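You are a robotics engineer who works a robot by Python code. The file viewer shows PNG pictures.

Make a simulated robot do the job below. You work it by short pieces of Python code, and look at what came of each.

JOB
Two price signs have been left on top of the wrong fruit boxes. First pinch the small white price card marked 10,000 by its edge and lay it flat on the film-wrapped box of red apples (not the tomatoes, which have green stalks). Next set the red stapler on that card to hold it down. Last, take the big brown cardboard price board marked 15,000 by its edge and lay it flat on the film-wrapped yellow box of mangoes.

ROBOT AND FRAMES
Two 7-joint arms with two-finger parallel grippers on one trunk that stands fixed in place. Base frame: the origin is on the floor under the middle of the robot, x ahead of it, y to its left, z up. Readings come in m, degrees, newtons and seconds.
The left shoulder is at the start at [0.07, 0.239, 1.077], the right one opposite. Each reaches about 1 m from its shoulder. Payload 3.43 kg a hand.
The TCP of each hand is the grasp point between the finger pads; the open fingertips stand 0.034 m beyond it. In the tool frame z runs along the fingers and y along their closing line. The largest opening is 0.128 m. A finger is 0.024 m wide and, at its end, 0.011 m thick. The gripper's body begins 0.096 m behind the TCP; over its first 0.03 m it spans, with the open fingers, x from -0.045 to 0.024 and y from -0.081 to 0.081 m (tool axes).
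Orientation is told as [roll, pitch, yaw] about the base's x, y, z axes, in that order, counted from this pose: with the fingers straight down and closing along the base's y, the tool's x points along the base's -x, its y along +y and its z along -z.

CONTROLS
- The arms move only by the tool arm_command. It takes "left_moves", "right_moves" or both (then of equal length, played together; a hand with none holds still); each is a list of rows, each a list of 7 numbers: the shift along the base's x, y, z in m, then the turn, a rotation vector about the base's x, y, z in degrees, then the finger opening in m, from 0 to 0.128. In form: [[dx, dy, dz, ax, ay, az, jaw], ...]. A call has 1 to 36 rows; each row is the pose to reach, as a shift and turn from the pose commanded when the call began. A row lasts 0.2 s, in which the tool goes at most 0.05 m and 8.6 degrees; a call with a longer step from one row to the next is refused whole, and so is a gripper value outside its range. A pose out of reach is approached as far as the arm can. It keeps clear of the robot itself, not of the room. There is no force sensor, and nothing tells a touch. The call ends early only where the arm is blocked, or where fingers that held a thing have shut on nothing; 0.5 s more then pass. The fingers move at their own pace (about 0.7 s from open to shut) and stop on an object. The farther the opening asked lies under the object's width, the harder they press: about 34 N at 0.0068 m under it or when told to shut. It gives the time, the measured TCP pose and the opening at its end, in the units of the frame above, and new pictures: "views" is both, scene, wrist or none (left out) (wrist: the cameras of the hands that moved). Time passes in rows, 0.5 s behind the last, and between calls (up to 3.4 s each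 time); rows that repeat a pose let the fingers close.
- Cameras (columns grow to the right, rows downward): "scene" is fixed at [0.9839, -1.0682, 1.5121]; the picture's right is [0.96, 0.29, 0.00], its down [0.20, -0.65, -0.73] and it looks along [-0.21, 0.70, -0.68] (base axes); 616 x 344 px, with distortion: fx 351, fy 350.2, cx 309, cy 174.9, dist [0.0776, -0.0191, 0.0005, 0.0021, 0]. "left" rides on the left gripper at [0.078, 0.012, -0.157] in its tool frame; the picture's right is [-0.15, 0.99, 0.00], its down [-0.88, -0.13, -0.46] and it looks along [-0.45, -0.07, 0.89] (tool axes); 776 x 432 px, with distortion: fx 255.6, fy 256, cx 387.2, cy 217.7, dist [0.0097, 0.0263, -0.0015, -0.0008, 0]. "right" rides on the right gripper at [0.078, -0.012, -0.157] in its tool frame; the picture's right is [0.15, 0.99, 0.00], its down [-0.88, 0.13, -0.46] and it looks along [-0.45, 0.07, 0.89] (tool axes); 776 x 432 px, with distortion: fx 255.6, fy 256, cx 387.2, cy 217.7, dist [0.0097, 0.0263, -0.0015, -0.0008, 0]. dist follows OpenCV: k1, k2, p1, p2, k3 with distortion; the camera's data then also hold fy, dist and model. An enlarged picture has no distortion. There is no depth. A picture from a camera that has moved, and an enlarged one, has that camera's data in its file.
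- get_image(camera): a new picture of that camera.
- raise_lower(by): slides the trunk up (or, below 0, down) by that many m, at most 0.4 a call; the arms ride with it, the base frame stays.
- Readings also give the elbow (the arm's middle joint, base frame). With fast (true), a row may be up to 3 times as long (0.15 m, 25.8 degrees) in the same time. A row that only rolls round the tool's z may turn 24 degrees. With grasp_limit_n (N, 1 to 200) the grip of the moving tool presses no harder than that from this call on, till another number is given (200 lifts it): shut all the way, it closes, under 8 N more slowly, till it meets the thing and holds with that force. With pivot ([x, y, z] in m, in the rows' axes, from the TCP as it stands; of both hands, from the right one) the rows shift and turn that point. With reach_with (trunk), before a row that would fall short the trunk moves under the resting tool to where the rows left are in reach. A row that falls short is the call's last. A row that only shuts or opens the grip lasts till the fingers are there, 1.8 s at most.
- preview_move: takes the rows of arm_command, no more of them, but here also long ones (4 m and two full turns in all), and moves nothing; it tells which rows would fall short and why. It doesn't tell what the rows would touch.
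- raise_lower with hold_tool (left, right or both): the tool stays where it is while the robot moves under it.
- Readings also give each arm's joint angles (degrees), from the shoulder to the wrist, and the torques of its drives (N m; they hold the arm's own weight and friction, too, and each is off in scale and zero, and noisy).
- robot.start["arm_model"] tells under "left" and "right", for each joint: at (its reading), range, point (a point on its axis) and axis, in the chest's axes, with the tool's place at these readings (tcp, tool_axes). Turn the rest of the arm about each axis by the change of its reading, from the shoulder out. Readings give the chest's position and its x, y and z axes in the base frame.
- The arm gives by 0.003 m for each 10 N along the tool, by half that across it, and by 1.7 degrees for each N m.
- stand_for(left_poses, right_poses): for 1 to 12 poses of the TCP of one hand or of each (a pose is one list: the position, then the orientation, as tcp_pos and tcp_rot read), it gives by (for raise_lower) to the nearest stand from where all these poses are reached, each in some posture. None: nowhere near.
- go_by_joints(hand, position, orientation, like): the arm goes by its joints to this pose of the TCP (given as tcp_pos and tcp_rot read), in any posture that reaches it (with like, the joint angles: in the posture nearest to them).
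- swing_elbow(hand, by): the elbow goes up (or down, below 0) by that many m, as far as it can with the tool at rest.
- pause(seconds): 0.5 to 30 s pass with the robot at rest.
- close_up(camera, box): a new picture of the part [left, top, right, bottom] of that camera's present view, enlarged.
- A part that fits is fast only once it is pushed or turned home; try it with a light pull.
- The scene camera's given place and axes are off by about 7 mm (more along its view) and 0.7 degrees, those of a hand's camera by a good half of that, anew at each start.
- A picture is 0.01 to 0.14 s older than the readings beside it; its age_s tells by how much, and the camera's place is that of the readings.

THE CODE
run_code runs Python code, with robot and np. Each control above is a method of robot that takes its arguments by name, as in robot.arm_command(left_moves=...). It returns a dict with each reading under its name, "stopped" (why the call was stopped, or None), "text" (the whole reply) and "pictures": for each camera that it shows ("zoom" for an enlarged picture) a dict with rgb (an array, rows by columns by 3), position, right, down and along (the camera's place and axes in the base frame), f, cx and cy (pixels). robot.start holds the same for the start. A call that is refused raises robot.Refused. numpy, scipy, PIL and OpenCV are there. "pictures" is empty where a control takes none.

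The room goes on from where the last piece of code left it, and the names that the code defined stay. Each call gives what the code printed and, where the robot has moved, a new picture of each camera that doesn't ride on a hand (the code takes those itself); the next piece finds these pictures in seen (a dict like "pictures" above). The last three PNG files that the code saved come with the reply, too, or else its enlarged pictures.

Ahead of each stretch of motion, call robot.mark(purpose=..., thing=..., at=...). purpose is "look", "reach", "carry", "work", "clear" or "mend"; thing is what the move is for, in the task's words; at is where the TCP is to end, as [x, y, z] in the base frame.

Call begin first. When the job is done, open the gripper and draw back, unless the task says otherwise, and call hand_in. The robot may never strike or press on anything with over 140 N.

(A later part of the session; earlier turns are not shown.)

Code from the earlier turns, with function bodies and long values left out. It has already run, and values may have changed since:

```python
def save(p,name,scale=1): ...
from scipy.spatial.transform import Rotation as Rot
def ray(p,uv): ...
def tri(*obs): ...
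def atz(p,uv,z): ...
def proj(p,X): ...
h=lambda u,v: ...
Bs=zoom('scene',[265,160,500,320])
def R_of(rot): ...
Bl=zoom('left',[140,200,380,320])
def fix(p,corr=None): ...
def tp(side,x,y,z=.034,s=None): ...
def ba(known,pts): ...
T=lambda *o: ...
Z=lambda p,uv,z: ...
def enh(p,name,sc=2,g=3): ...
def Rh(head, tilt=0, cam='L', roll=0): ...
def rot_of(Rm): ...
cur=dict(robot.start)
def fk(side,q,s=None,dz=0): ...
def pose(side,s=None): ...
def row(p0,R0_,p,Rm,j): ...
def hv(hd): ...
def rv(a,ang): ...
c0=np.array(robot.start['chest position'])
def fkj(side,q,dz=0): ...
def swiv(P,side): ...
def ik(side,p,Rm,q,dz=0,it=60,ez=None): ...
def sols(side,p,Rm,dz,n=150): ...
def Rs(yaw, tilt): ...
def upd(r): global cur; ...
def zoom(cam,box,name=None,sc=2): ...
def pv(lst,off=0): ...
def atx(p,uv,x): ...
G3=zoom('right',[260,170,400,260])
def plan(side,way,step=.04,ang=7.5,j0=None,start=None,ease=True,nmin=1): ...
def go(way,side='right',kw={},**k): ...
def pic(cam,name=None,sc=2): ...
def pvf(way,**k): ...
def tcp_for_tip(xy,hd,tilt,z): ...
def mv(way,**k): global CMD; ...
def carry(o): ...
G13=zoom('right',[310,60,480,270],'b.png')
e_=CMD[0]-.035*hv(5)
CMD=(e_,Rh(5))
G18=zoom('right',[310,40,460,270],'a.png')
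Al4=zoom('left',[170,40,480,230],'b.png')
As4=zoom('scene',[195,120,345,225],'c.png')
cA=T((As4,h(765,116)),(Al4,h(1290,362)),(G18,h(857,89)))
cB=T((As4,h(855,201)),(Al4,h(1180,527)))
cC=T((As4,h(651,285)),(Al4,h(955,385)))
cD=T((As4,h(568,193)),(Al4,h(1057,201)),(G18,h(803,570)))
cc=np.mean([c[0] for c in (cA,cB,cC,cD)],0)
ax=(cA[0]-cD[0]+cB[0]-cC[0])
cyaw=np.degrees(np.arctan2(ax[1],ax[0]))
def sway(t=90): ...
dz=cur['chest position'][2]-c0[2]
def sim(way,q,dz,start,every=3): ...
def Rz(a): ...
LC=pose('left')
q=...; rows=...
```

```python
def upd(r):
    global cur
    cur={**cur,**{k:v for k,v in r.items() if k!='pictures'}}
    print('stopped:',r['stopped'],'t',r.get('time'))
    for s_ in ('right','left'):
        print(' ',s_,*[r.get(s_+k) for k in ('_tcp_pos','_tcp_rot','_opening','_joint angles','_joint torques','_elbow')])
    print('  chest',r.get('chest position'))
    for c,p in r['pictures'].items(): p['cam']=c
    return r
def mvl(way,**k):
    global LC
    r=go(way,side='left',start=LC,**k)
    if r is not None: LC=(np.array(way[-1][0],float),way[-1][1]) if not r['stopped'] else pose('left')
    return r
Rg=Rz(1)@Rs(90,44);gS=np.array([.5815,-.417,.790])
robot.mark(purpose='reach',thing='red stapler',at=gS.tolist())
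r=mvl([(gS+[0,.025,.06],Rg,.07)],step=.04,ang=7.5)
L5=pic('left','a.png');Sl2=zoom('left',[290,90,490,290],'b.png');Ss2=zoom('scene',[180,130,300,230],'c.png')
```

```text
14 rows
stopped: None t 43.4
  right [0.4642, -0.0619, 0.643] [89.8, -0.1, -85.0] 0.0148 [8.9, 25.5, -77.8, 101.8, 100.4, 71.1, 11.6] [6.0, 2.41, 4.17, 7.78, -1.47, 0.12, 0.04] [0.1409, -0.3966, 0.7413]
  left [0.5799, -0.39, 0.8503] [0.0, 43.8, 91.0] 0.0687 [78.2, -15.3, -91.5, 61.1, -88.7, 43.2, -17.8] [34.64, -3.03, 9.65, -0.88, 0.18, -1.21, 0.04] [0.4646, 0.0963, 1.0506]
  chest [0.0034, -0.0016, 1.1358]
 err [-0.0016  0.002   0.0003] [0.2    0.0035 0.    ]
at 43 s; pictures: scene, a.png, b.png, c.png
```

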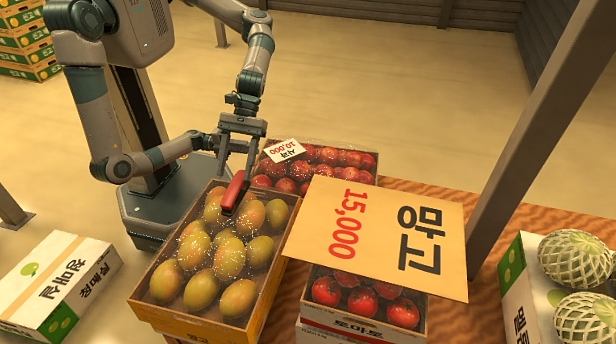

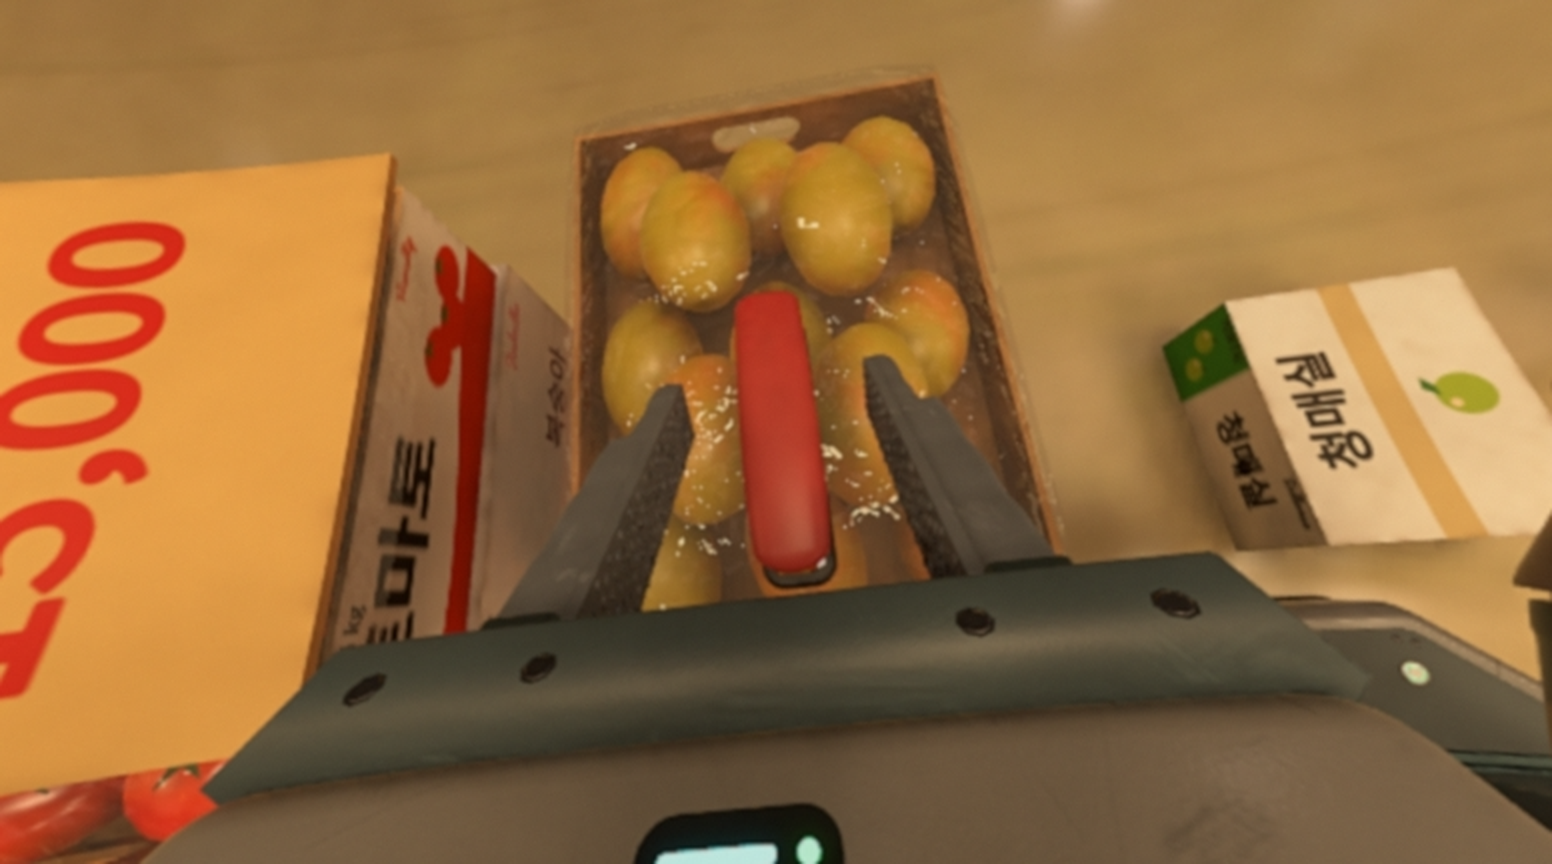

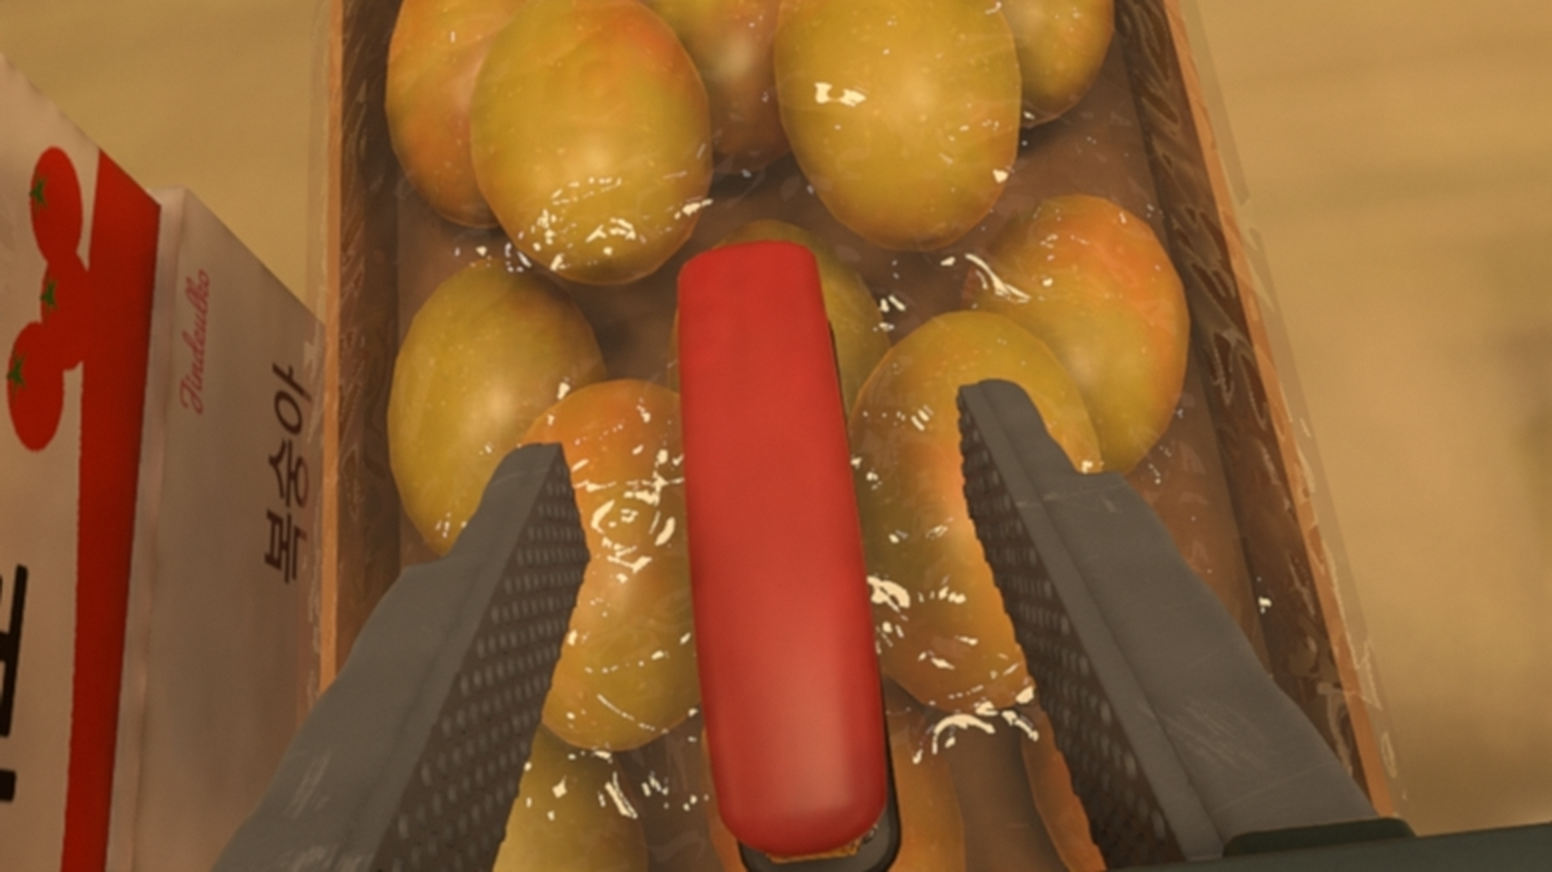

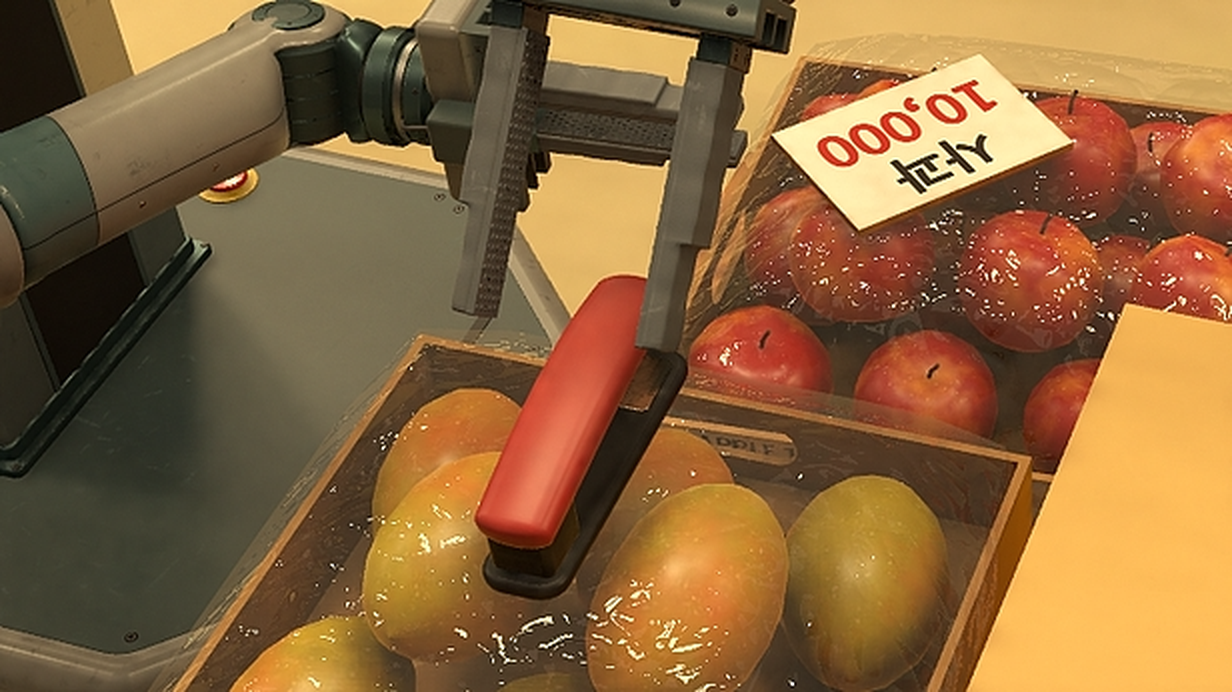

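```python
print([Z(Sl2,h(*uv),z) for uv,z in [((678,290),.78),((820,275),.78),((690,560),.791),((862,535),.791),((716,800),.798),((886,780),.798)]])
Bl2=zoom('left',[0,50,300,330])
r=mvl([(gS,Rg,.07)],step=.016,j0=.07)
if r and not r['stopped']:
    r=upd(robot.arm_command(left_moves=[[0,0,0,0,0,0,0.]],grasp_limit_n=25))
Sl3=zoom('left',[290,90,490,290],'b.png');Ss3=zoom('scene',[180,130,300,230],'c.png')
```

```text
[array([ 0.5969, -0.4808,  0.78  ]), array([ 0.563 , -0.4798,  0.78  ]), array([ 0.597 , -0.4101,  0.791 ]), array([ 0.5606, -0.4113,  0.791 ]), array([ 0.5943, -0.3597,  0.798 ]), array([ 0.5617, -0.3603,  0.798 ])]
5 rows
stopped: None t 44.9
  right [0.4641, -0.062, 0.643] [89.8, -0.1, -85.0] 0.0148 [8.9, 25.5, -77.8, 101.8, 100.5, 71.1, 11.5] [6.19, 1.56, 4.07, 7.49, -1.54, 0.12, 0.05] [0.1409, -0.3966, 0.7413]
  left [0.579, -0.4161, 0.7903] [0.0, 43.8, 91.0] 0.0687 [72.0, -21.0, -92.0, 49.3, -87.6, 41.3, -26.6] [32.89, -4.28, 8.74, 1.48, 0.08, -1.26, -0.02] [0.4399, 0.0549, 1.0162]
  chest [0.0034, -0.0019, 1.1358]
 err [-0.0025  0.0009  0.0003] [0.2    0.0035 0.    ]
stopped: None t 46.9
  right [0.4641, -0.062, 0.643] [89.8, -0.1, -85.0] 0.0148 [8.9, 25.5, -77.8, 101.8, 100.4, 71.1, 11.5] [5.92, 2.29, 4.19, 7.59, -1.52, 0.11, 0.04] [0.1409, -0.3966, 0.7413]
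  left [0.5787, -0.4165, 0.7895] [0.2, 43.6, 91.0] 0.0355 [72.1, -21.3, -91.9, 48.8, -87.4, 41.7, -26.9] [34.63, -4.98, 9.42, 2.04, 0.34, -1.43, -0.24] [0.4373, 0.0519, 1.0165]
  chest [0.0035, -0.0019, 1.1358]
at 47 s; pictures: scene, b.png, c.png
```

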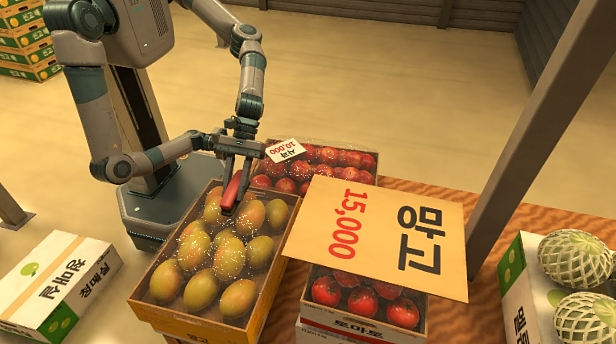

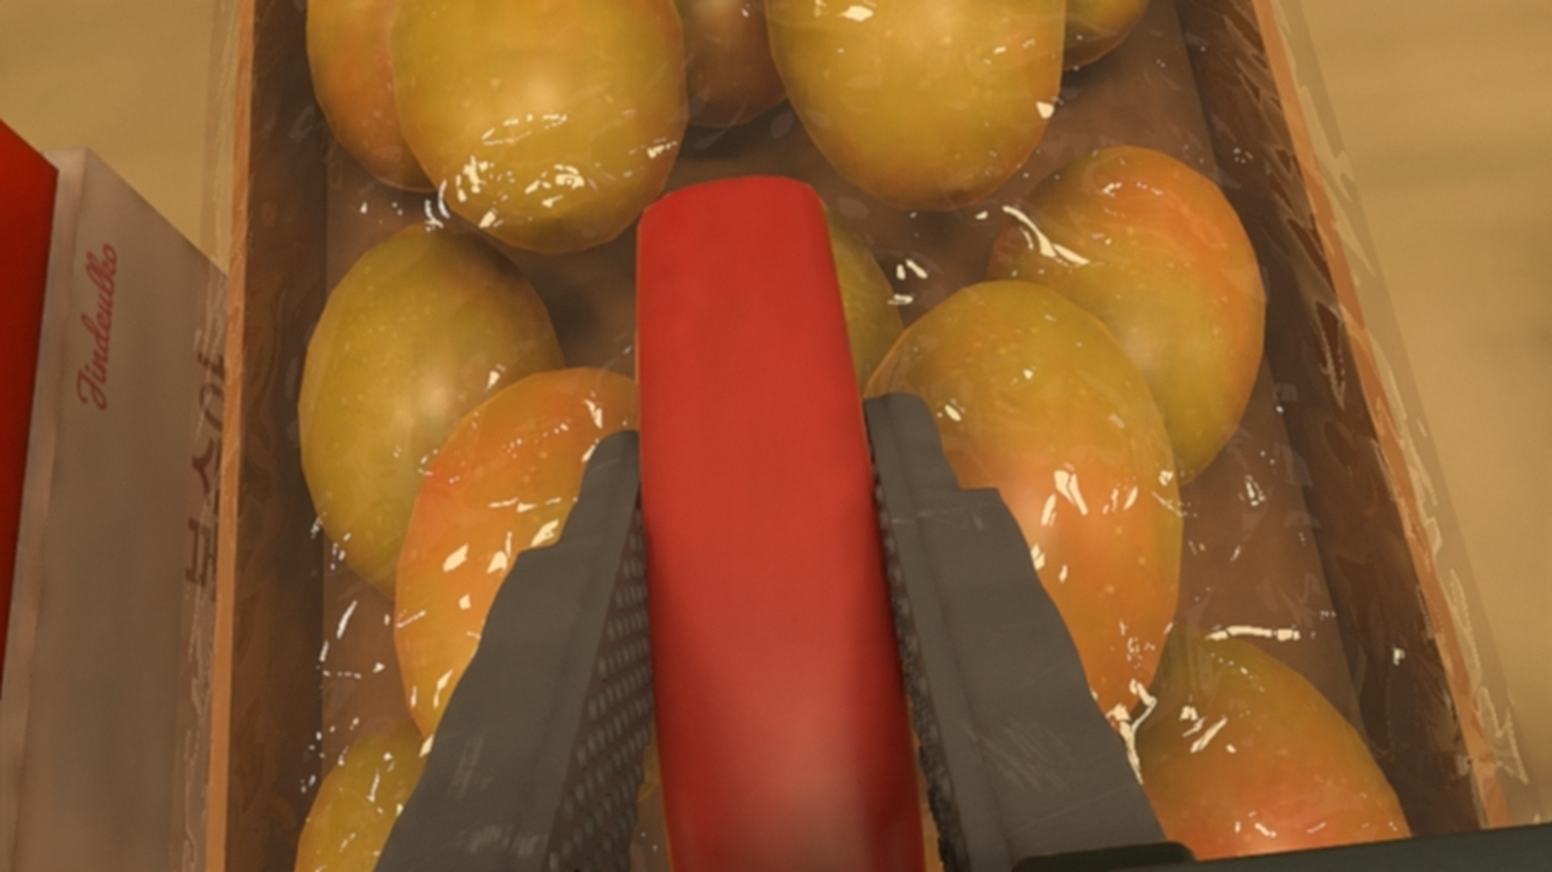

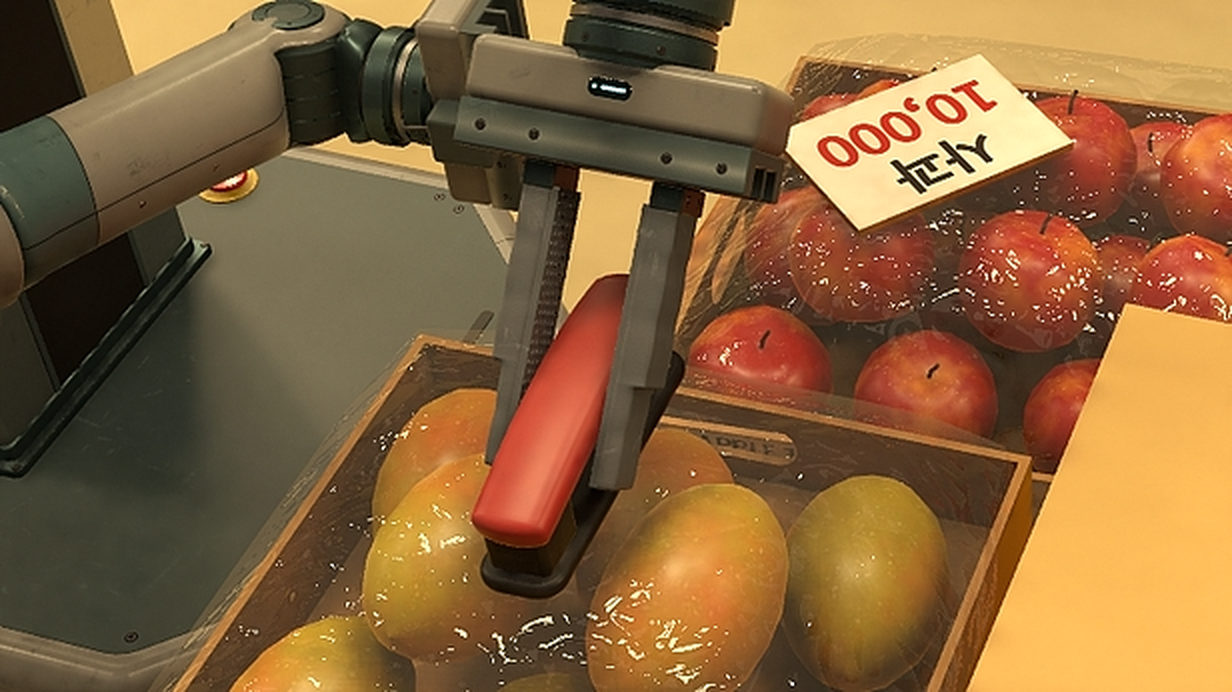

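```python
Rp=Rz(-41)@Rg;pS=np.array([.610,-.039,.6885])
robot.mark(purpose='carry',thing='red stapler',at=pS.tolist())
r=mvl([(gS+[0,.012,.035],Rg,0.),([.592,-.27,.83],Rz(-14)@Rg,0.),([.606,-.09,.785],Rz(-36)@Rg,0.),(pS+[0,0,.016],Rp,0.)],step=.03,ang=5,j0=0.)
G19=zoom('right',[310,20,490,280],'a.png');Sl4=zoom('left',[290,90,490,290],'b.png');Ss4=zoom('scene',[220,95,340,195],'c.png')
```

```text
17 rows
stopped: None t 51.6
  right [0.464, -0.0621, 0.643] [89.8, -0.1, -85.0] 0.0148 [8.9, 25.6, -77.7, 101.8, 100.4, 71.1, 11.7] [6.12, 2.02, 4.08, 7.76, -1.51, 0.12, 0.03] [0.1414, -0.3977, 0.7427]
  left [0.6077, -0.0397, 0.7033] [-0.1, 43.9, 49.7] 0.0355 [65.0, 11.9, -83.1, 56.1, -66.4, 77.6, -95.3] [39.01, -1.68, 9.5, 2.4, 0.82, -0.48, -0.07] [0.4594, 0.2967, 0.9591]
  chest [0.0046, -0.0011, 1.1369]
 err [-0.0023 -0.0007 -0.0012] [ 0.03   -0.1195 -0.2306]
at 52 s; pictures: scene, a.png, b.png, c.png
```

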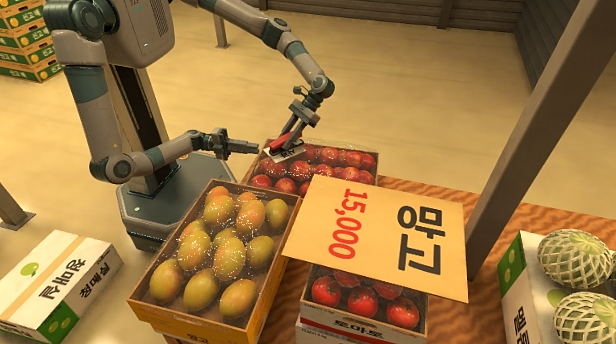

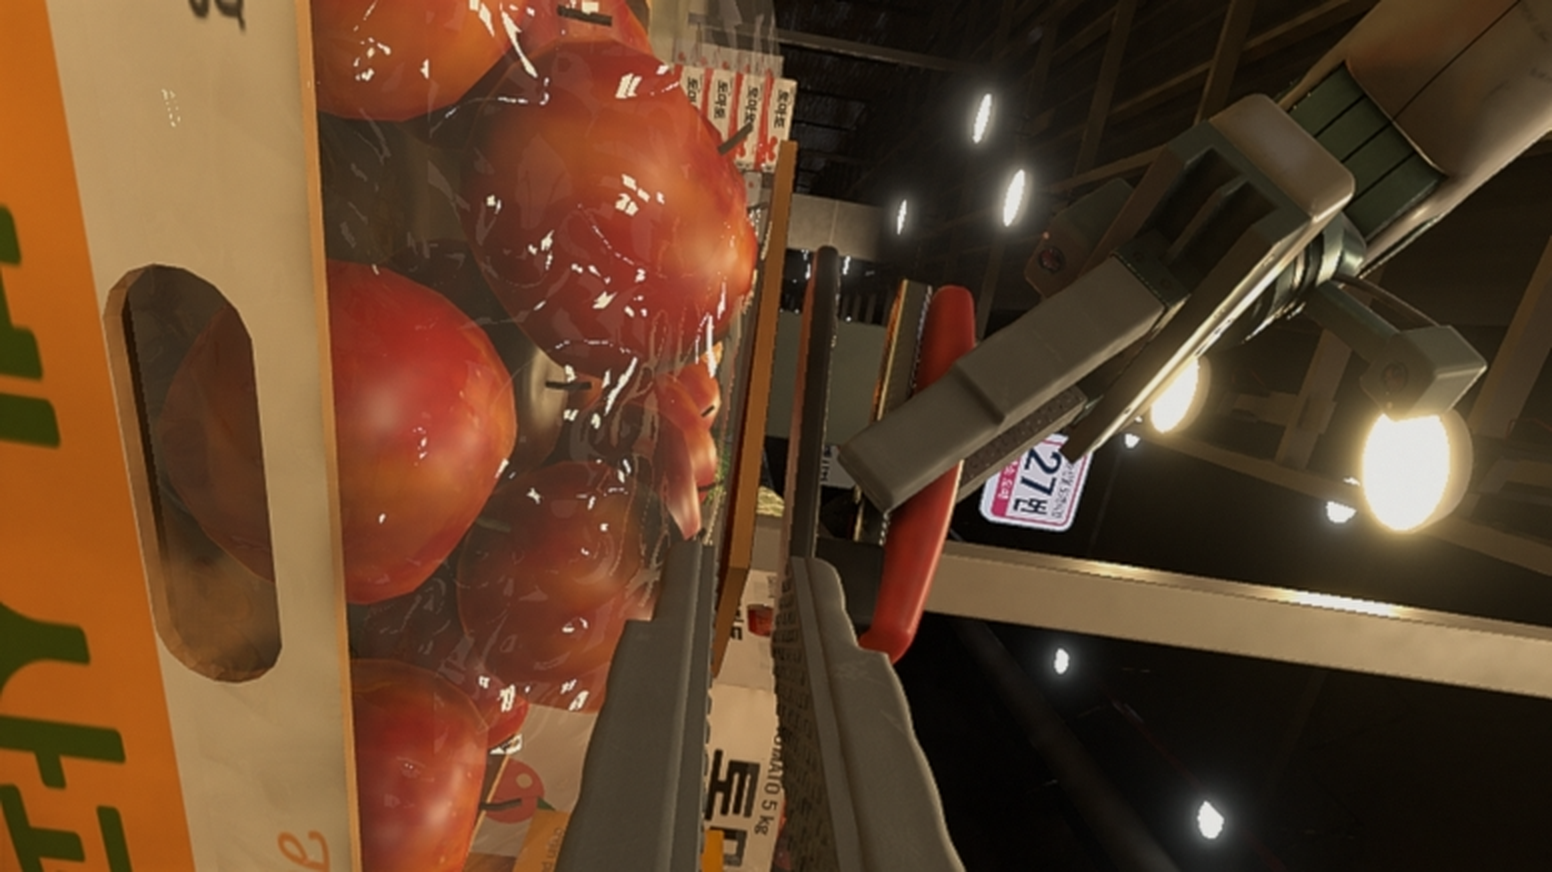

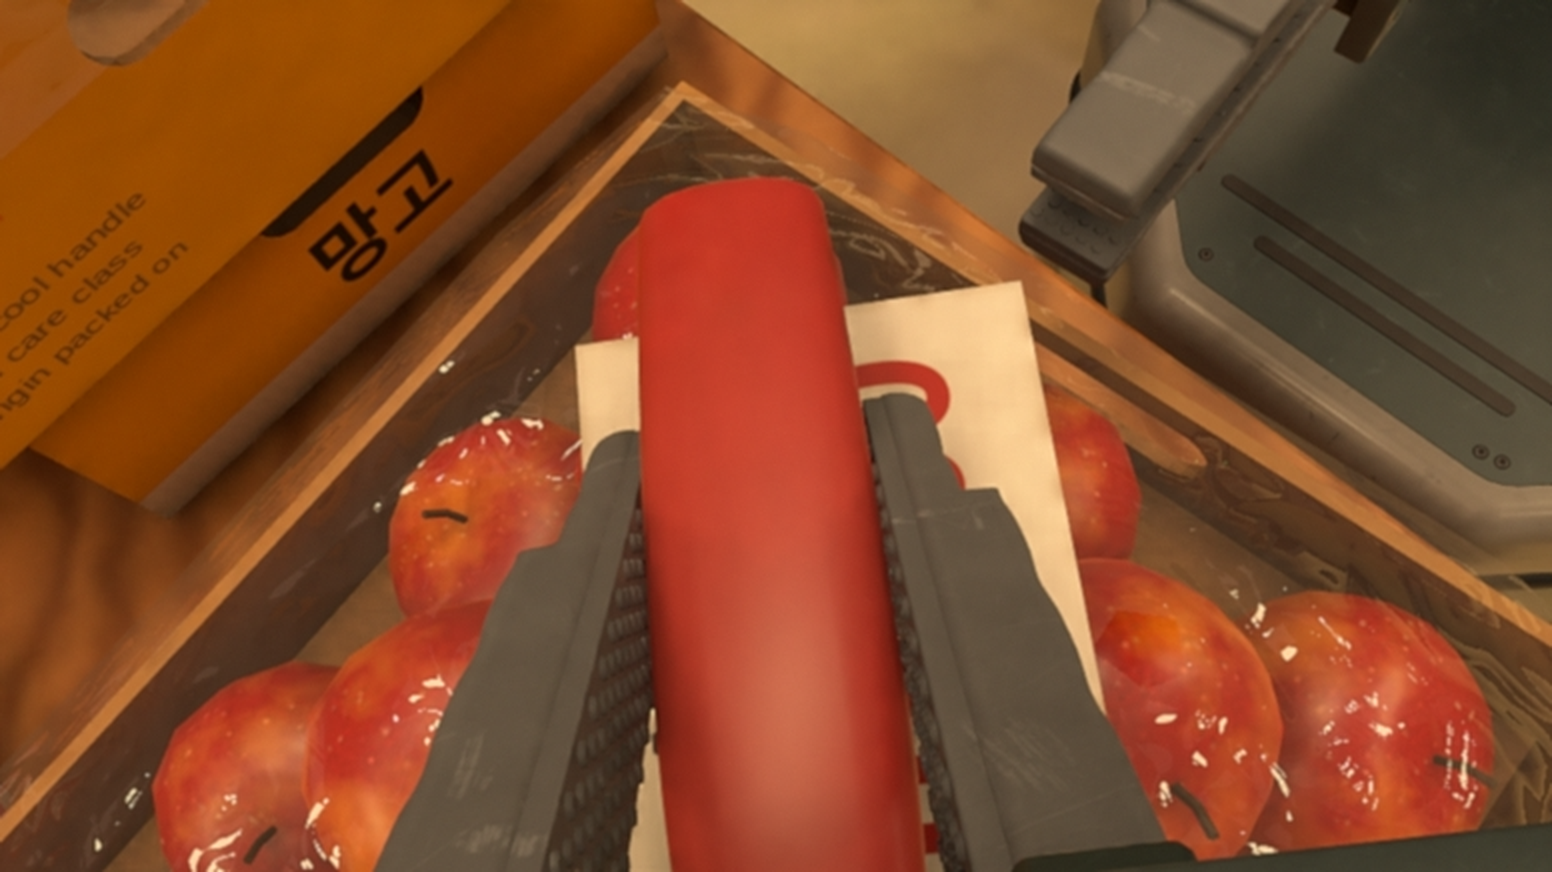

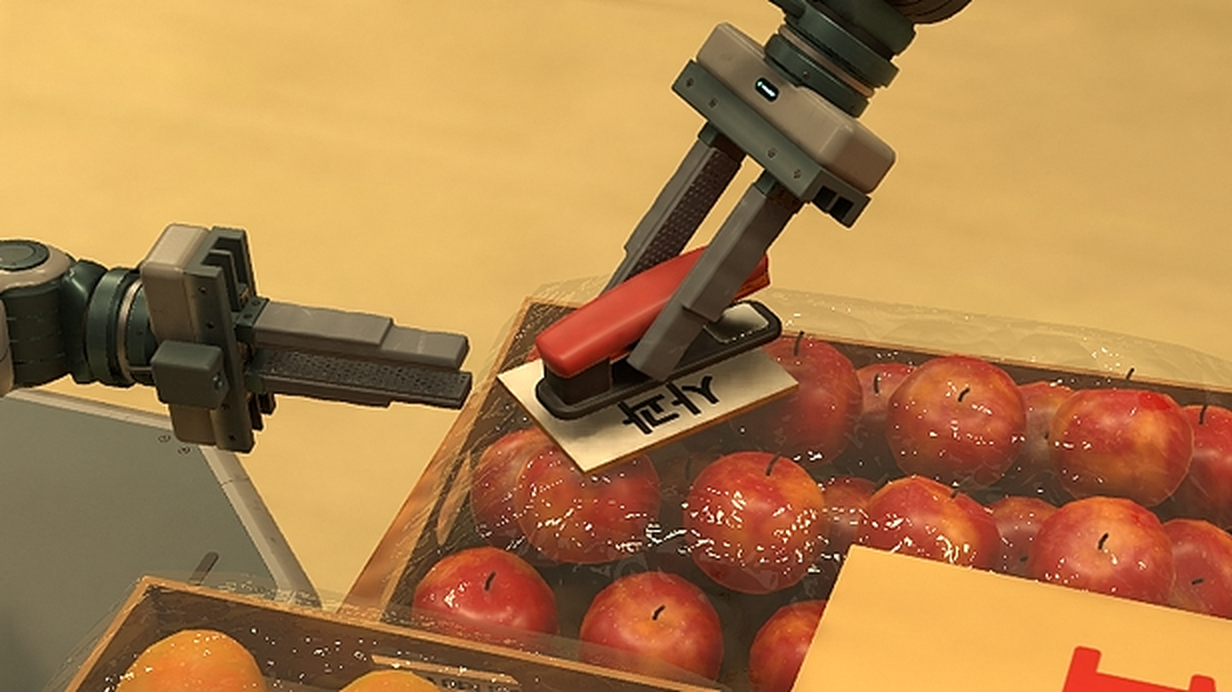

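```python
r=mvl([([.611,-.038,.689],Rp,0.)],step=.005,j0=0.)
G20=zoom('right',[340,50,460,240],'a.png')
```

```text
4 rows
stopped: None t 52.7
  right [0.464, -0.0621, 0.643] [89.8, -0.1, -85.0] 0.0148 [8.9, 25.6, -77.7, 101.8, 100.4, 71.1, 11.7] [5.8, 2.26, 4.09, 7.72, -1.52, 0.1, 0.04] [0.1414, -0.3977, 0.7427]
  left [0.6082, -0.0388, 0.6899] [-0.2, 43.9, 49.7] 0.0355 [64.1, 11.2, -83.2, 53.9, -66.7, 77.5, -97.1] [38.42, -1.55, 8.95, 3.45, 0.77, -0.44, -0.2] [0.4552, 0.2916, 0.9538]
  chest [0.0045, -0.0011, 1.1369]
 err [-0.0028 -0.0008  0.0009] [-0.0164 -0.1745 -0.1612]
at 53 s; pictures: scene, a.png
```

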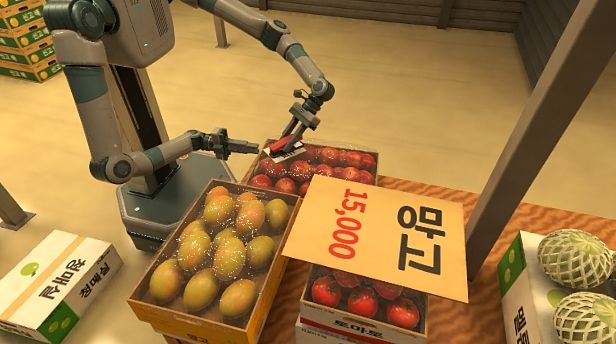

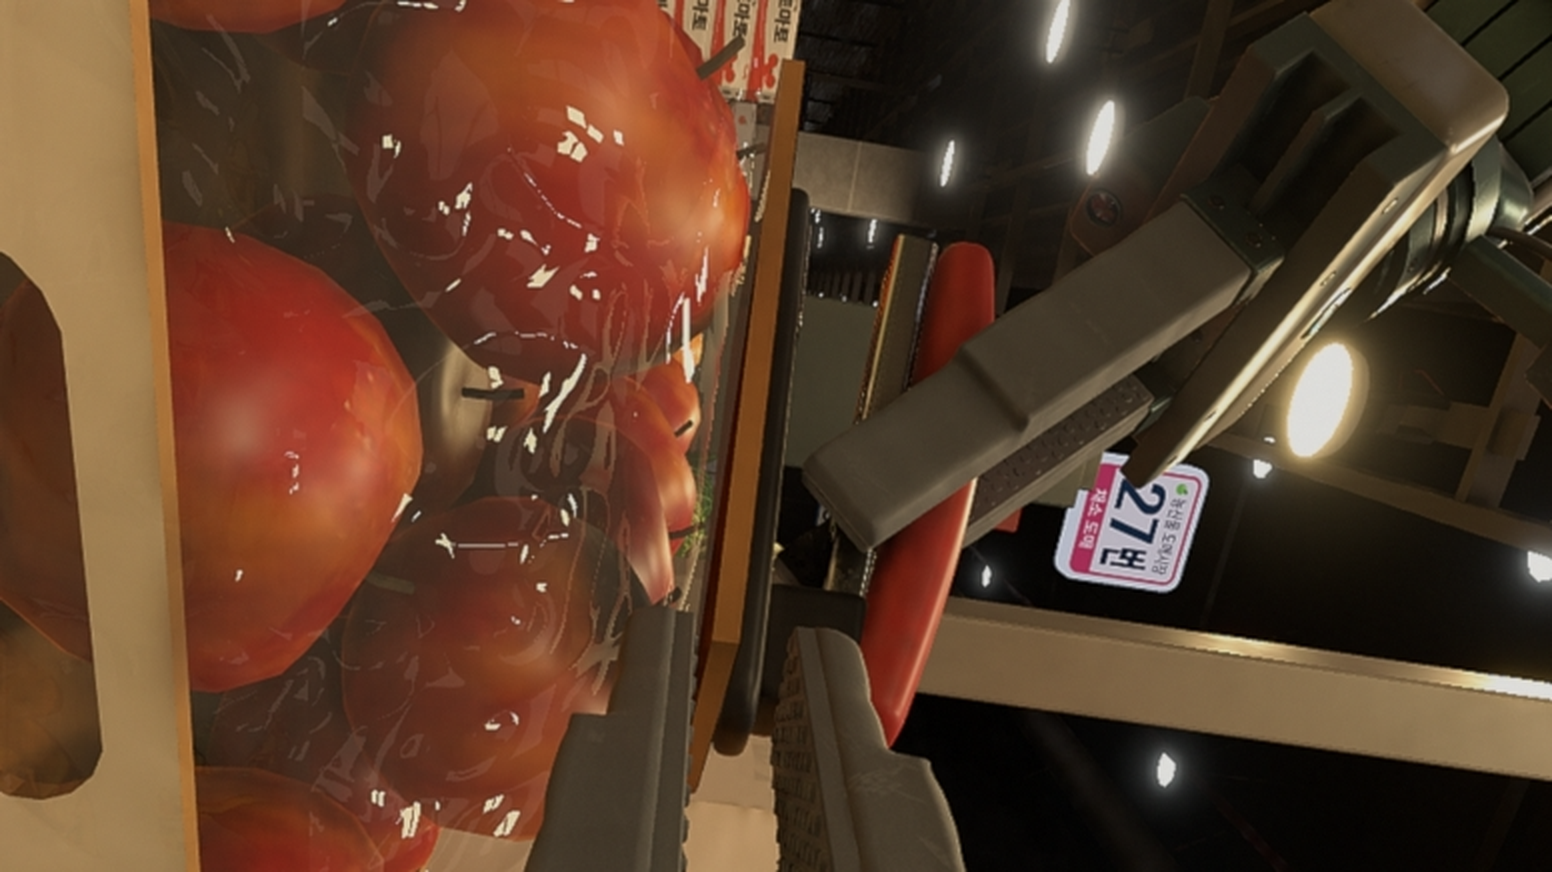

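```python
pk=np.array([.62,.16,.88])
robot.mark(purpose='clear',thing='red stapler',at=pk.tolist())
rows=[[0,0,0,0,0,0,.07]]+plan('left',[(LC[0]+[.015,.018,.06],Rp,.07),(pk,Rp,.10)],start=LC,step=.035,j0=.07)
t=robot.preview_move(left_moves=rows)['text'];print(t)
if 'every' in t:
    r=upd(robot.arm_command(left_moves=rows));LC=(pk,Rp)
Ss5=zoom('scene',[220,95,340,195],'a.png');L6=pic('left','b.png');Bs2=zoom('scene',[265,160,500,344],'c.png')
print('tomato corner -x-y',T((Bs,h(264,611)),(G13,h(362,747)),(G3,h(858,505))))
print('tomato corner -x+y',T((Bl,h(1247,385)),(G13,h(499,127))))
print('P1',T((Bs,h(182,412)),(G13,h(511,626)),(L5,h(390,154))),'P2',T((Bs,h(326,61)),(G13,h(602,131))),'P4',T((Bs,h(985,611)),(G13,h(567,779))))
```

```text
every row is in reach
stopped: None t 56.6
  right [0.464, -0.0615, 0.6431] [89.8, -0.2, -85.0] 0.0148 [8.9, 25.6, -77.7, 101.8, 100.4, 71.1, 11.6] [5.73, 2.35, 4.22, 7.87, -1.48, 0.14, 0.05] [0.1414, -0.3977, 0.7427]
  left [0.6175, 0.1618, 0.8801] [-0.3, 43.8, 49.9] 0.1003 [76.0, 35.4, -77.3, 73.4, -58.4, 92.7, -91.9] [35.52, 0.94, 9.64, 0.26, 0.65, -0.42, -0.14] [0.4301, 0.4621, 1.0553]
  chest [0.003, 0.0004, 1.1354]
tomato corner -x-y (array([ 0.8547, -0.6621,  0.7238]), [0.0017, 0.0055, 0.0067])
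tomato corner -x+y (array([ 0.8591, -0.2423,  0.7183]), [0.0041, 0.0041])
P1 (array([ 0.7877, -0.6004,  0.7967]), [0.0021, 0.0015, 0.002]) P2 (array([ 0.7886, -0.3014,  0.7982]), [0.0004, 0.0004]) P4 (array([ 1.2096, -0.598 ,  0.798 ]), [0.0012, 0.0012])
at 57 s; pictures: scene, a.png, b.png, c.png
```

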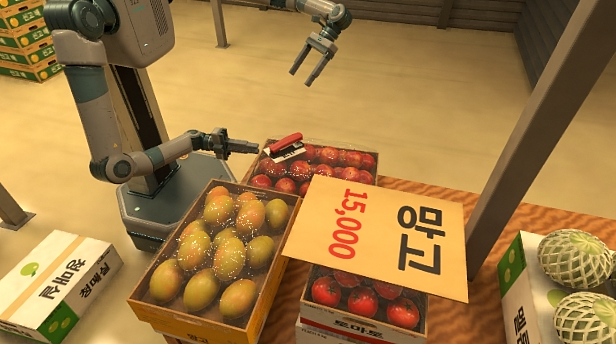

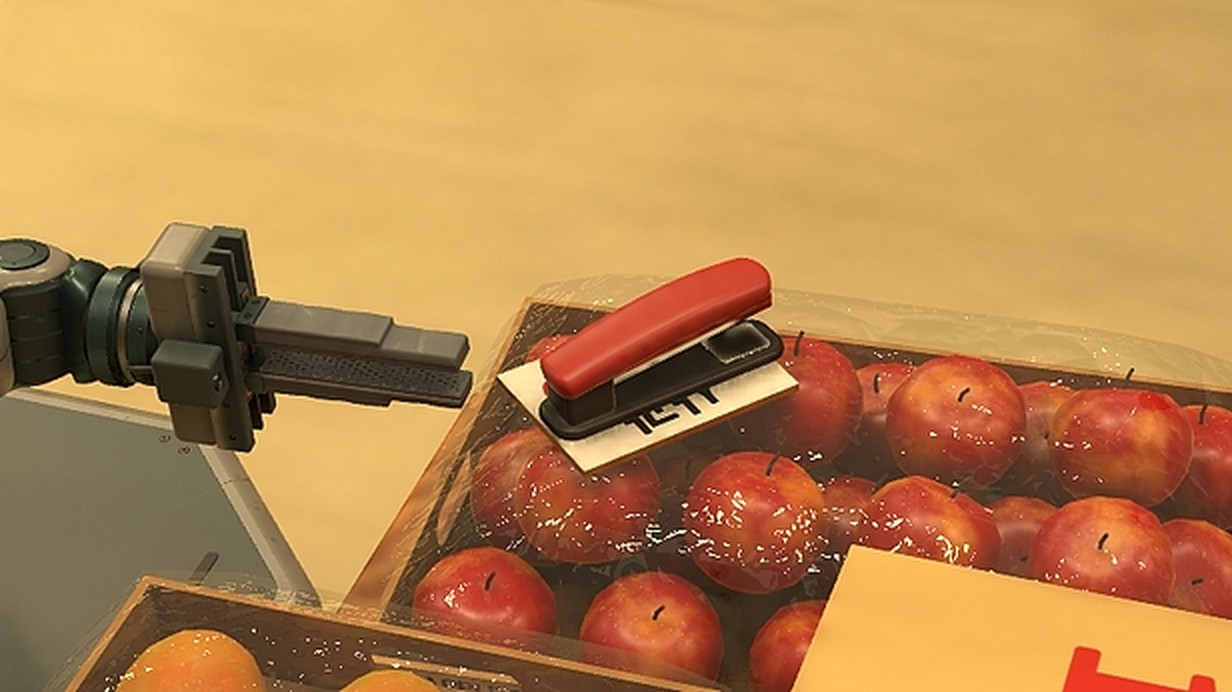

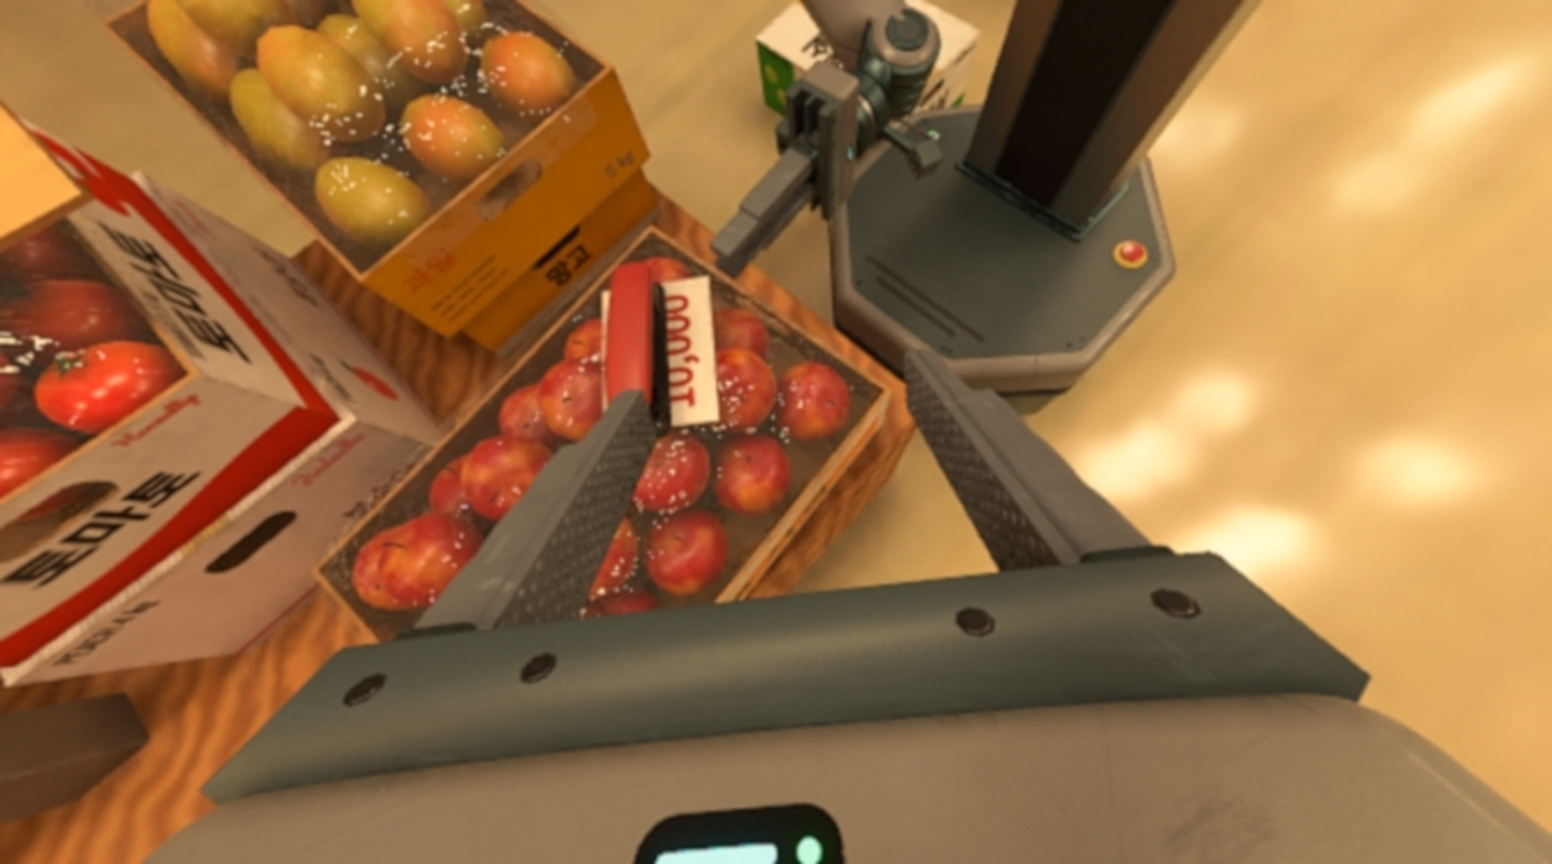

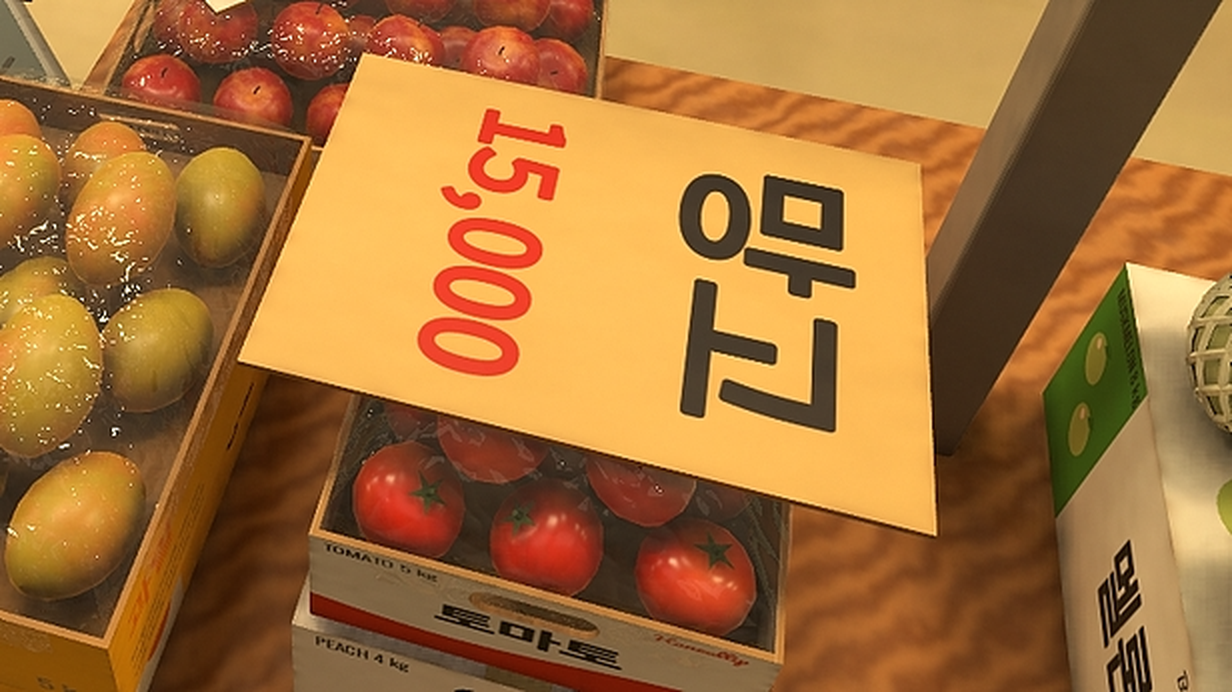

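```python
HB=-35
P2=np.array([.7882,-.300,.7945]);gB=P2+(.08-.034)*hv(HB);preB=P2-(.02+.034)*hv(HB)
wayB=[(np.array([.468,-.075,.73]),Rh(2),.03),(np.array([.56,-.16,.81]),Rh(-14),.03),(preB-.06*hv(HB)+[0,0,.006],Rh(-32),.03),(preB,Rh(HB),.03)]
tB=gB+[.5835-.999,-.515+.449,-.0465]
rest=[(gB,Rh(HB),.03),(gB+[-.01,0,.05],Rh(HB),0),((gB+tB)/2+[0,0,.07],Rh(HB),0),(tB+[.01,0,.06],Rh(HB),0),(tB,Rh(HB),0),(tB-.10*hv(HB),Rh(HB),0)]
rows=plan('right',wayB,start=CMD,step=.035,ang=6)
print(len(rows),gB,preB,tB,robot.preview_move(right_moves=rows+[row(*CMD,p,R_,j) for p,R_,j in rest])['text'])
qq=sim(wayB+rest,np.array(cur['right_joint angles']),dz,CMD,2)
```

```text
15 [ 0.8259 -0.3264  0.7945] [ 0.744  -0.269   0.7945] [ 0.4104 -0.3924  0.748 ] every row is in reach
[ 0.46 -0.06  0.66] [  9.  26. -77. 103. 101.  71.  10.] el [ 0.14 -0.4   0.74] wr [ 0.23 -0.08  0.66]
[ 0.47 -0.07  0.71] [  9.  27. -75. 112. 105.  73.   1.] el [ 0.14 -0.4   0.75] wr [ 0.23 -0.08  0.71]
[ 0.47 -0.08  0.75] [ 10.  27. -73. 119. 108.  76.  -5.] el [ 0.15 -0.41  0.75] wr [ 0.24 -0.08  0.75]
[ 0.5  -0.11  0.78] [ 12.  27. -68. 123. 113.  80. -11.] el [ 0.16 -0.41  0.75] wr [ 0.27 -0.09  0.78]
[ 0.55 -0.15  0.81] [ 15.  27. -63. 122. 118.  82. -13.] el [ 0.19 -0.41  0.76] wr [ 0.31 -0.1   0.81]
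[ 0.59 -0.18  0.81] [ 18.  26. -60. 118. 121.  84. -13.] el [ 0.21 -0.4   0.76] wr [ 0.36 -0.1   0.81]
[ 0.63 -0.2   0.81] [ 22.  24. -56. 110. 123.  84. -11.] el [ 0.23 -0.39  0.77] wr [ 0.42 -0.11  0.81]
[ 0.68 -0.23  0.8 ] [ 26.  21. -53. 101. 124.  84.  -9.] el [ 0.26 -0.37  0.78] wr [ 0.48 -0.11  0.8 ]
[ 0.72 -0.25  0.8 ] [ 29.  20. -51.  92. 126.  82.  -6.] el [ 0.29 -0.36  0.79] wr [ 0.53 -0.12  0.8 ]
[ 0.77 -0.29  0.79] [ 33.  20. -49.  83. 128.  77.  -3.] el [ 0.31 -0.36  0.8 ] wr [ 0.58 -0.15  0.79]
[ 0.82 -0.32  0.79] [ 38.  20. -48.  73. 129.  70.   1.] el [ 0.34 -0.36  0.83] wr [ 0.63 -0.19  0.79]
[ 0.82 -0.33  0.83] [ 39.  21. -47.  78. 132.  71.  -4.] el [ 0.34 -0.37  0.83] wr [ 0.63 -0.19  0.83]
[ 0.8  -0.33  0.84] [ 37.  23. -46.  85. 133.  74.  -7.] el [ 0.33 -0.39  0.83] wr [ 0.61 -0.19  0.84]
[ 0.75 -0.34  0.84] [ 32.  27. -46.  95. 133.  78.  -9.] el [ 0.3  -0.41  0.82] wr [ 0.56 -0.2   0.84]
[ 0.69 -0.35  0.84] [ 26.  32. -46. 106. 132.  83. -10.] el [ 0.25 -0.45  0.81] wr [ 0.5  -0.21  0.84]
[ 0.63 -0.36  0.84] [ 20.  36. -46. 115. 130.  87. -10.] el [ 0.21 -0.47  0.81] wr [ 0.44 -0.22  0.84]
[ 0.57 -0.37  0.84] [ 13.  40. -46. 123. 128.  90. -10.] el [ 0.17 -0.5   0.81] wr [ 0.38 -0.23  0.84]
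[ 0.51 -0.38  0.83] [  6.  44. -46. 130. 123.  94.  -7.] el [ 0.12 -0.52  0.82] wr [ 0.32 -0.24  0.83]
[ 0.45 -0.39  0.82] [ -2.  48. -48. 134. 118.  96.  -4.] el [ 0.08 -0.54  0.83] wr [ 0.26 -0.25  0.82]
[ 0.42 -0.39  0.81] [ -6.  49. -49. 135. 114.  97.  -0.] el [ 0.06 -0.55  0.84] wr [ 0.23 -0.26  0.81]
[ 0.41 -0.39  0.75] [ -8.  47. -51. 126. 111.  95.   8.] el [ 0.05 -0.54  0.83] wr [ 0.22 -0.26  0.75]
[ 0.39 -0.38  0.75] [-11.  46. -53. 127. 108.  97.   8.] el [ 0.03 -0.53  0.82] wr [ 0.2  -0.25  0.75]
[ 0.34 -0.35  0.75] [-14.  43. -57. 129. 100. 100.   5.] el [ 0.   -0.51  0.81] wr [ 0.15 -0.21  0.75]
[ 0.33 -0.34  0.75] [-16.  41. -58. 129.  97. 101.   4.] el [-0.   -0.5   0.81] wr [ 0.14 -0.2   0.75]
at 57 s; pictures: scene
```

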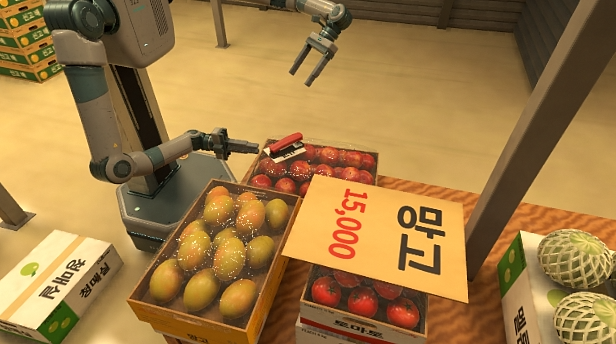

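```python
robot.mark(purpose='reach',thing='big brown cardboard price board marked 15,000',at=gB.tolist())
r=mv(wayB,step=.035,ang=6)
R8=pic('right','a.png');G21=zoom('right',[310,100,480,270],'b.png');Bs3=zoom('scene',[230,110,500,320],'c.png')
```

```text
15 rows
stopped: None t 60.7
  right [0.7443, -0.2697, 0.7952] [90.0, -0.1, -125.2] 0.0311 [30.9, 20.2, -50.2, 89.0, 126.5, 81.0, -5.0] [16.21, 3.88, 8.73, 6.45, -1.48, -0.2, 0.08] [0.2996, -0.3617, 0.796]
  left [0.6176, 0.1618, 0.88] [-0.3, 43.8, 49.9] 0.1003 [76.0, 35.6, -77.3, 73.7, -58.4, 92.6, -91.8] [35.42, 1.42, 9.98, 0.42, 0.62, -0.5, -0.14] [0.4282, 0.4613, 1.0558]
  chest [0.0043, -0.0001, 1.1356]
 err [ 0.0003 -0.0007  0.0007] [-0.0818  0.0575 -0.2   ]
at 61 s; pictures: scene, a.png, b.png, c.png
```

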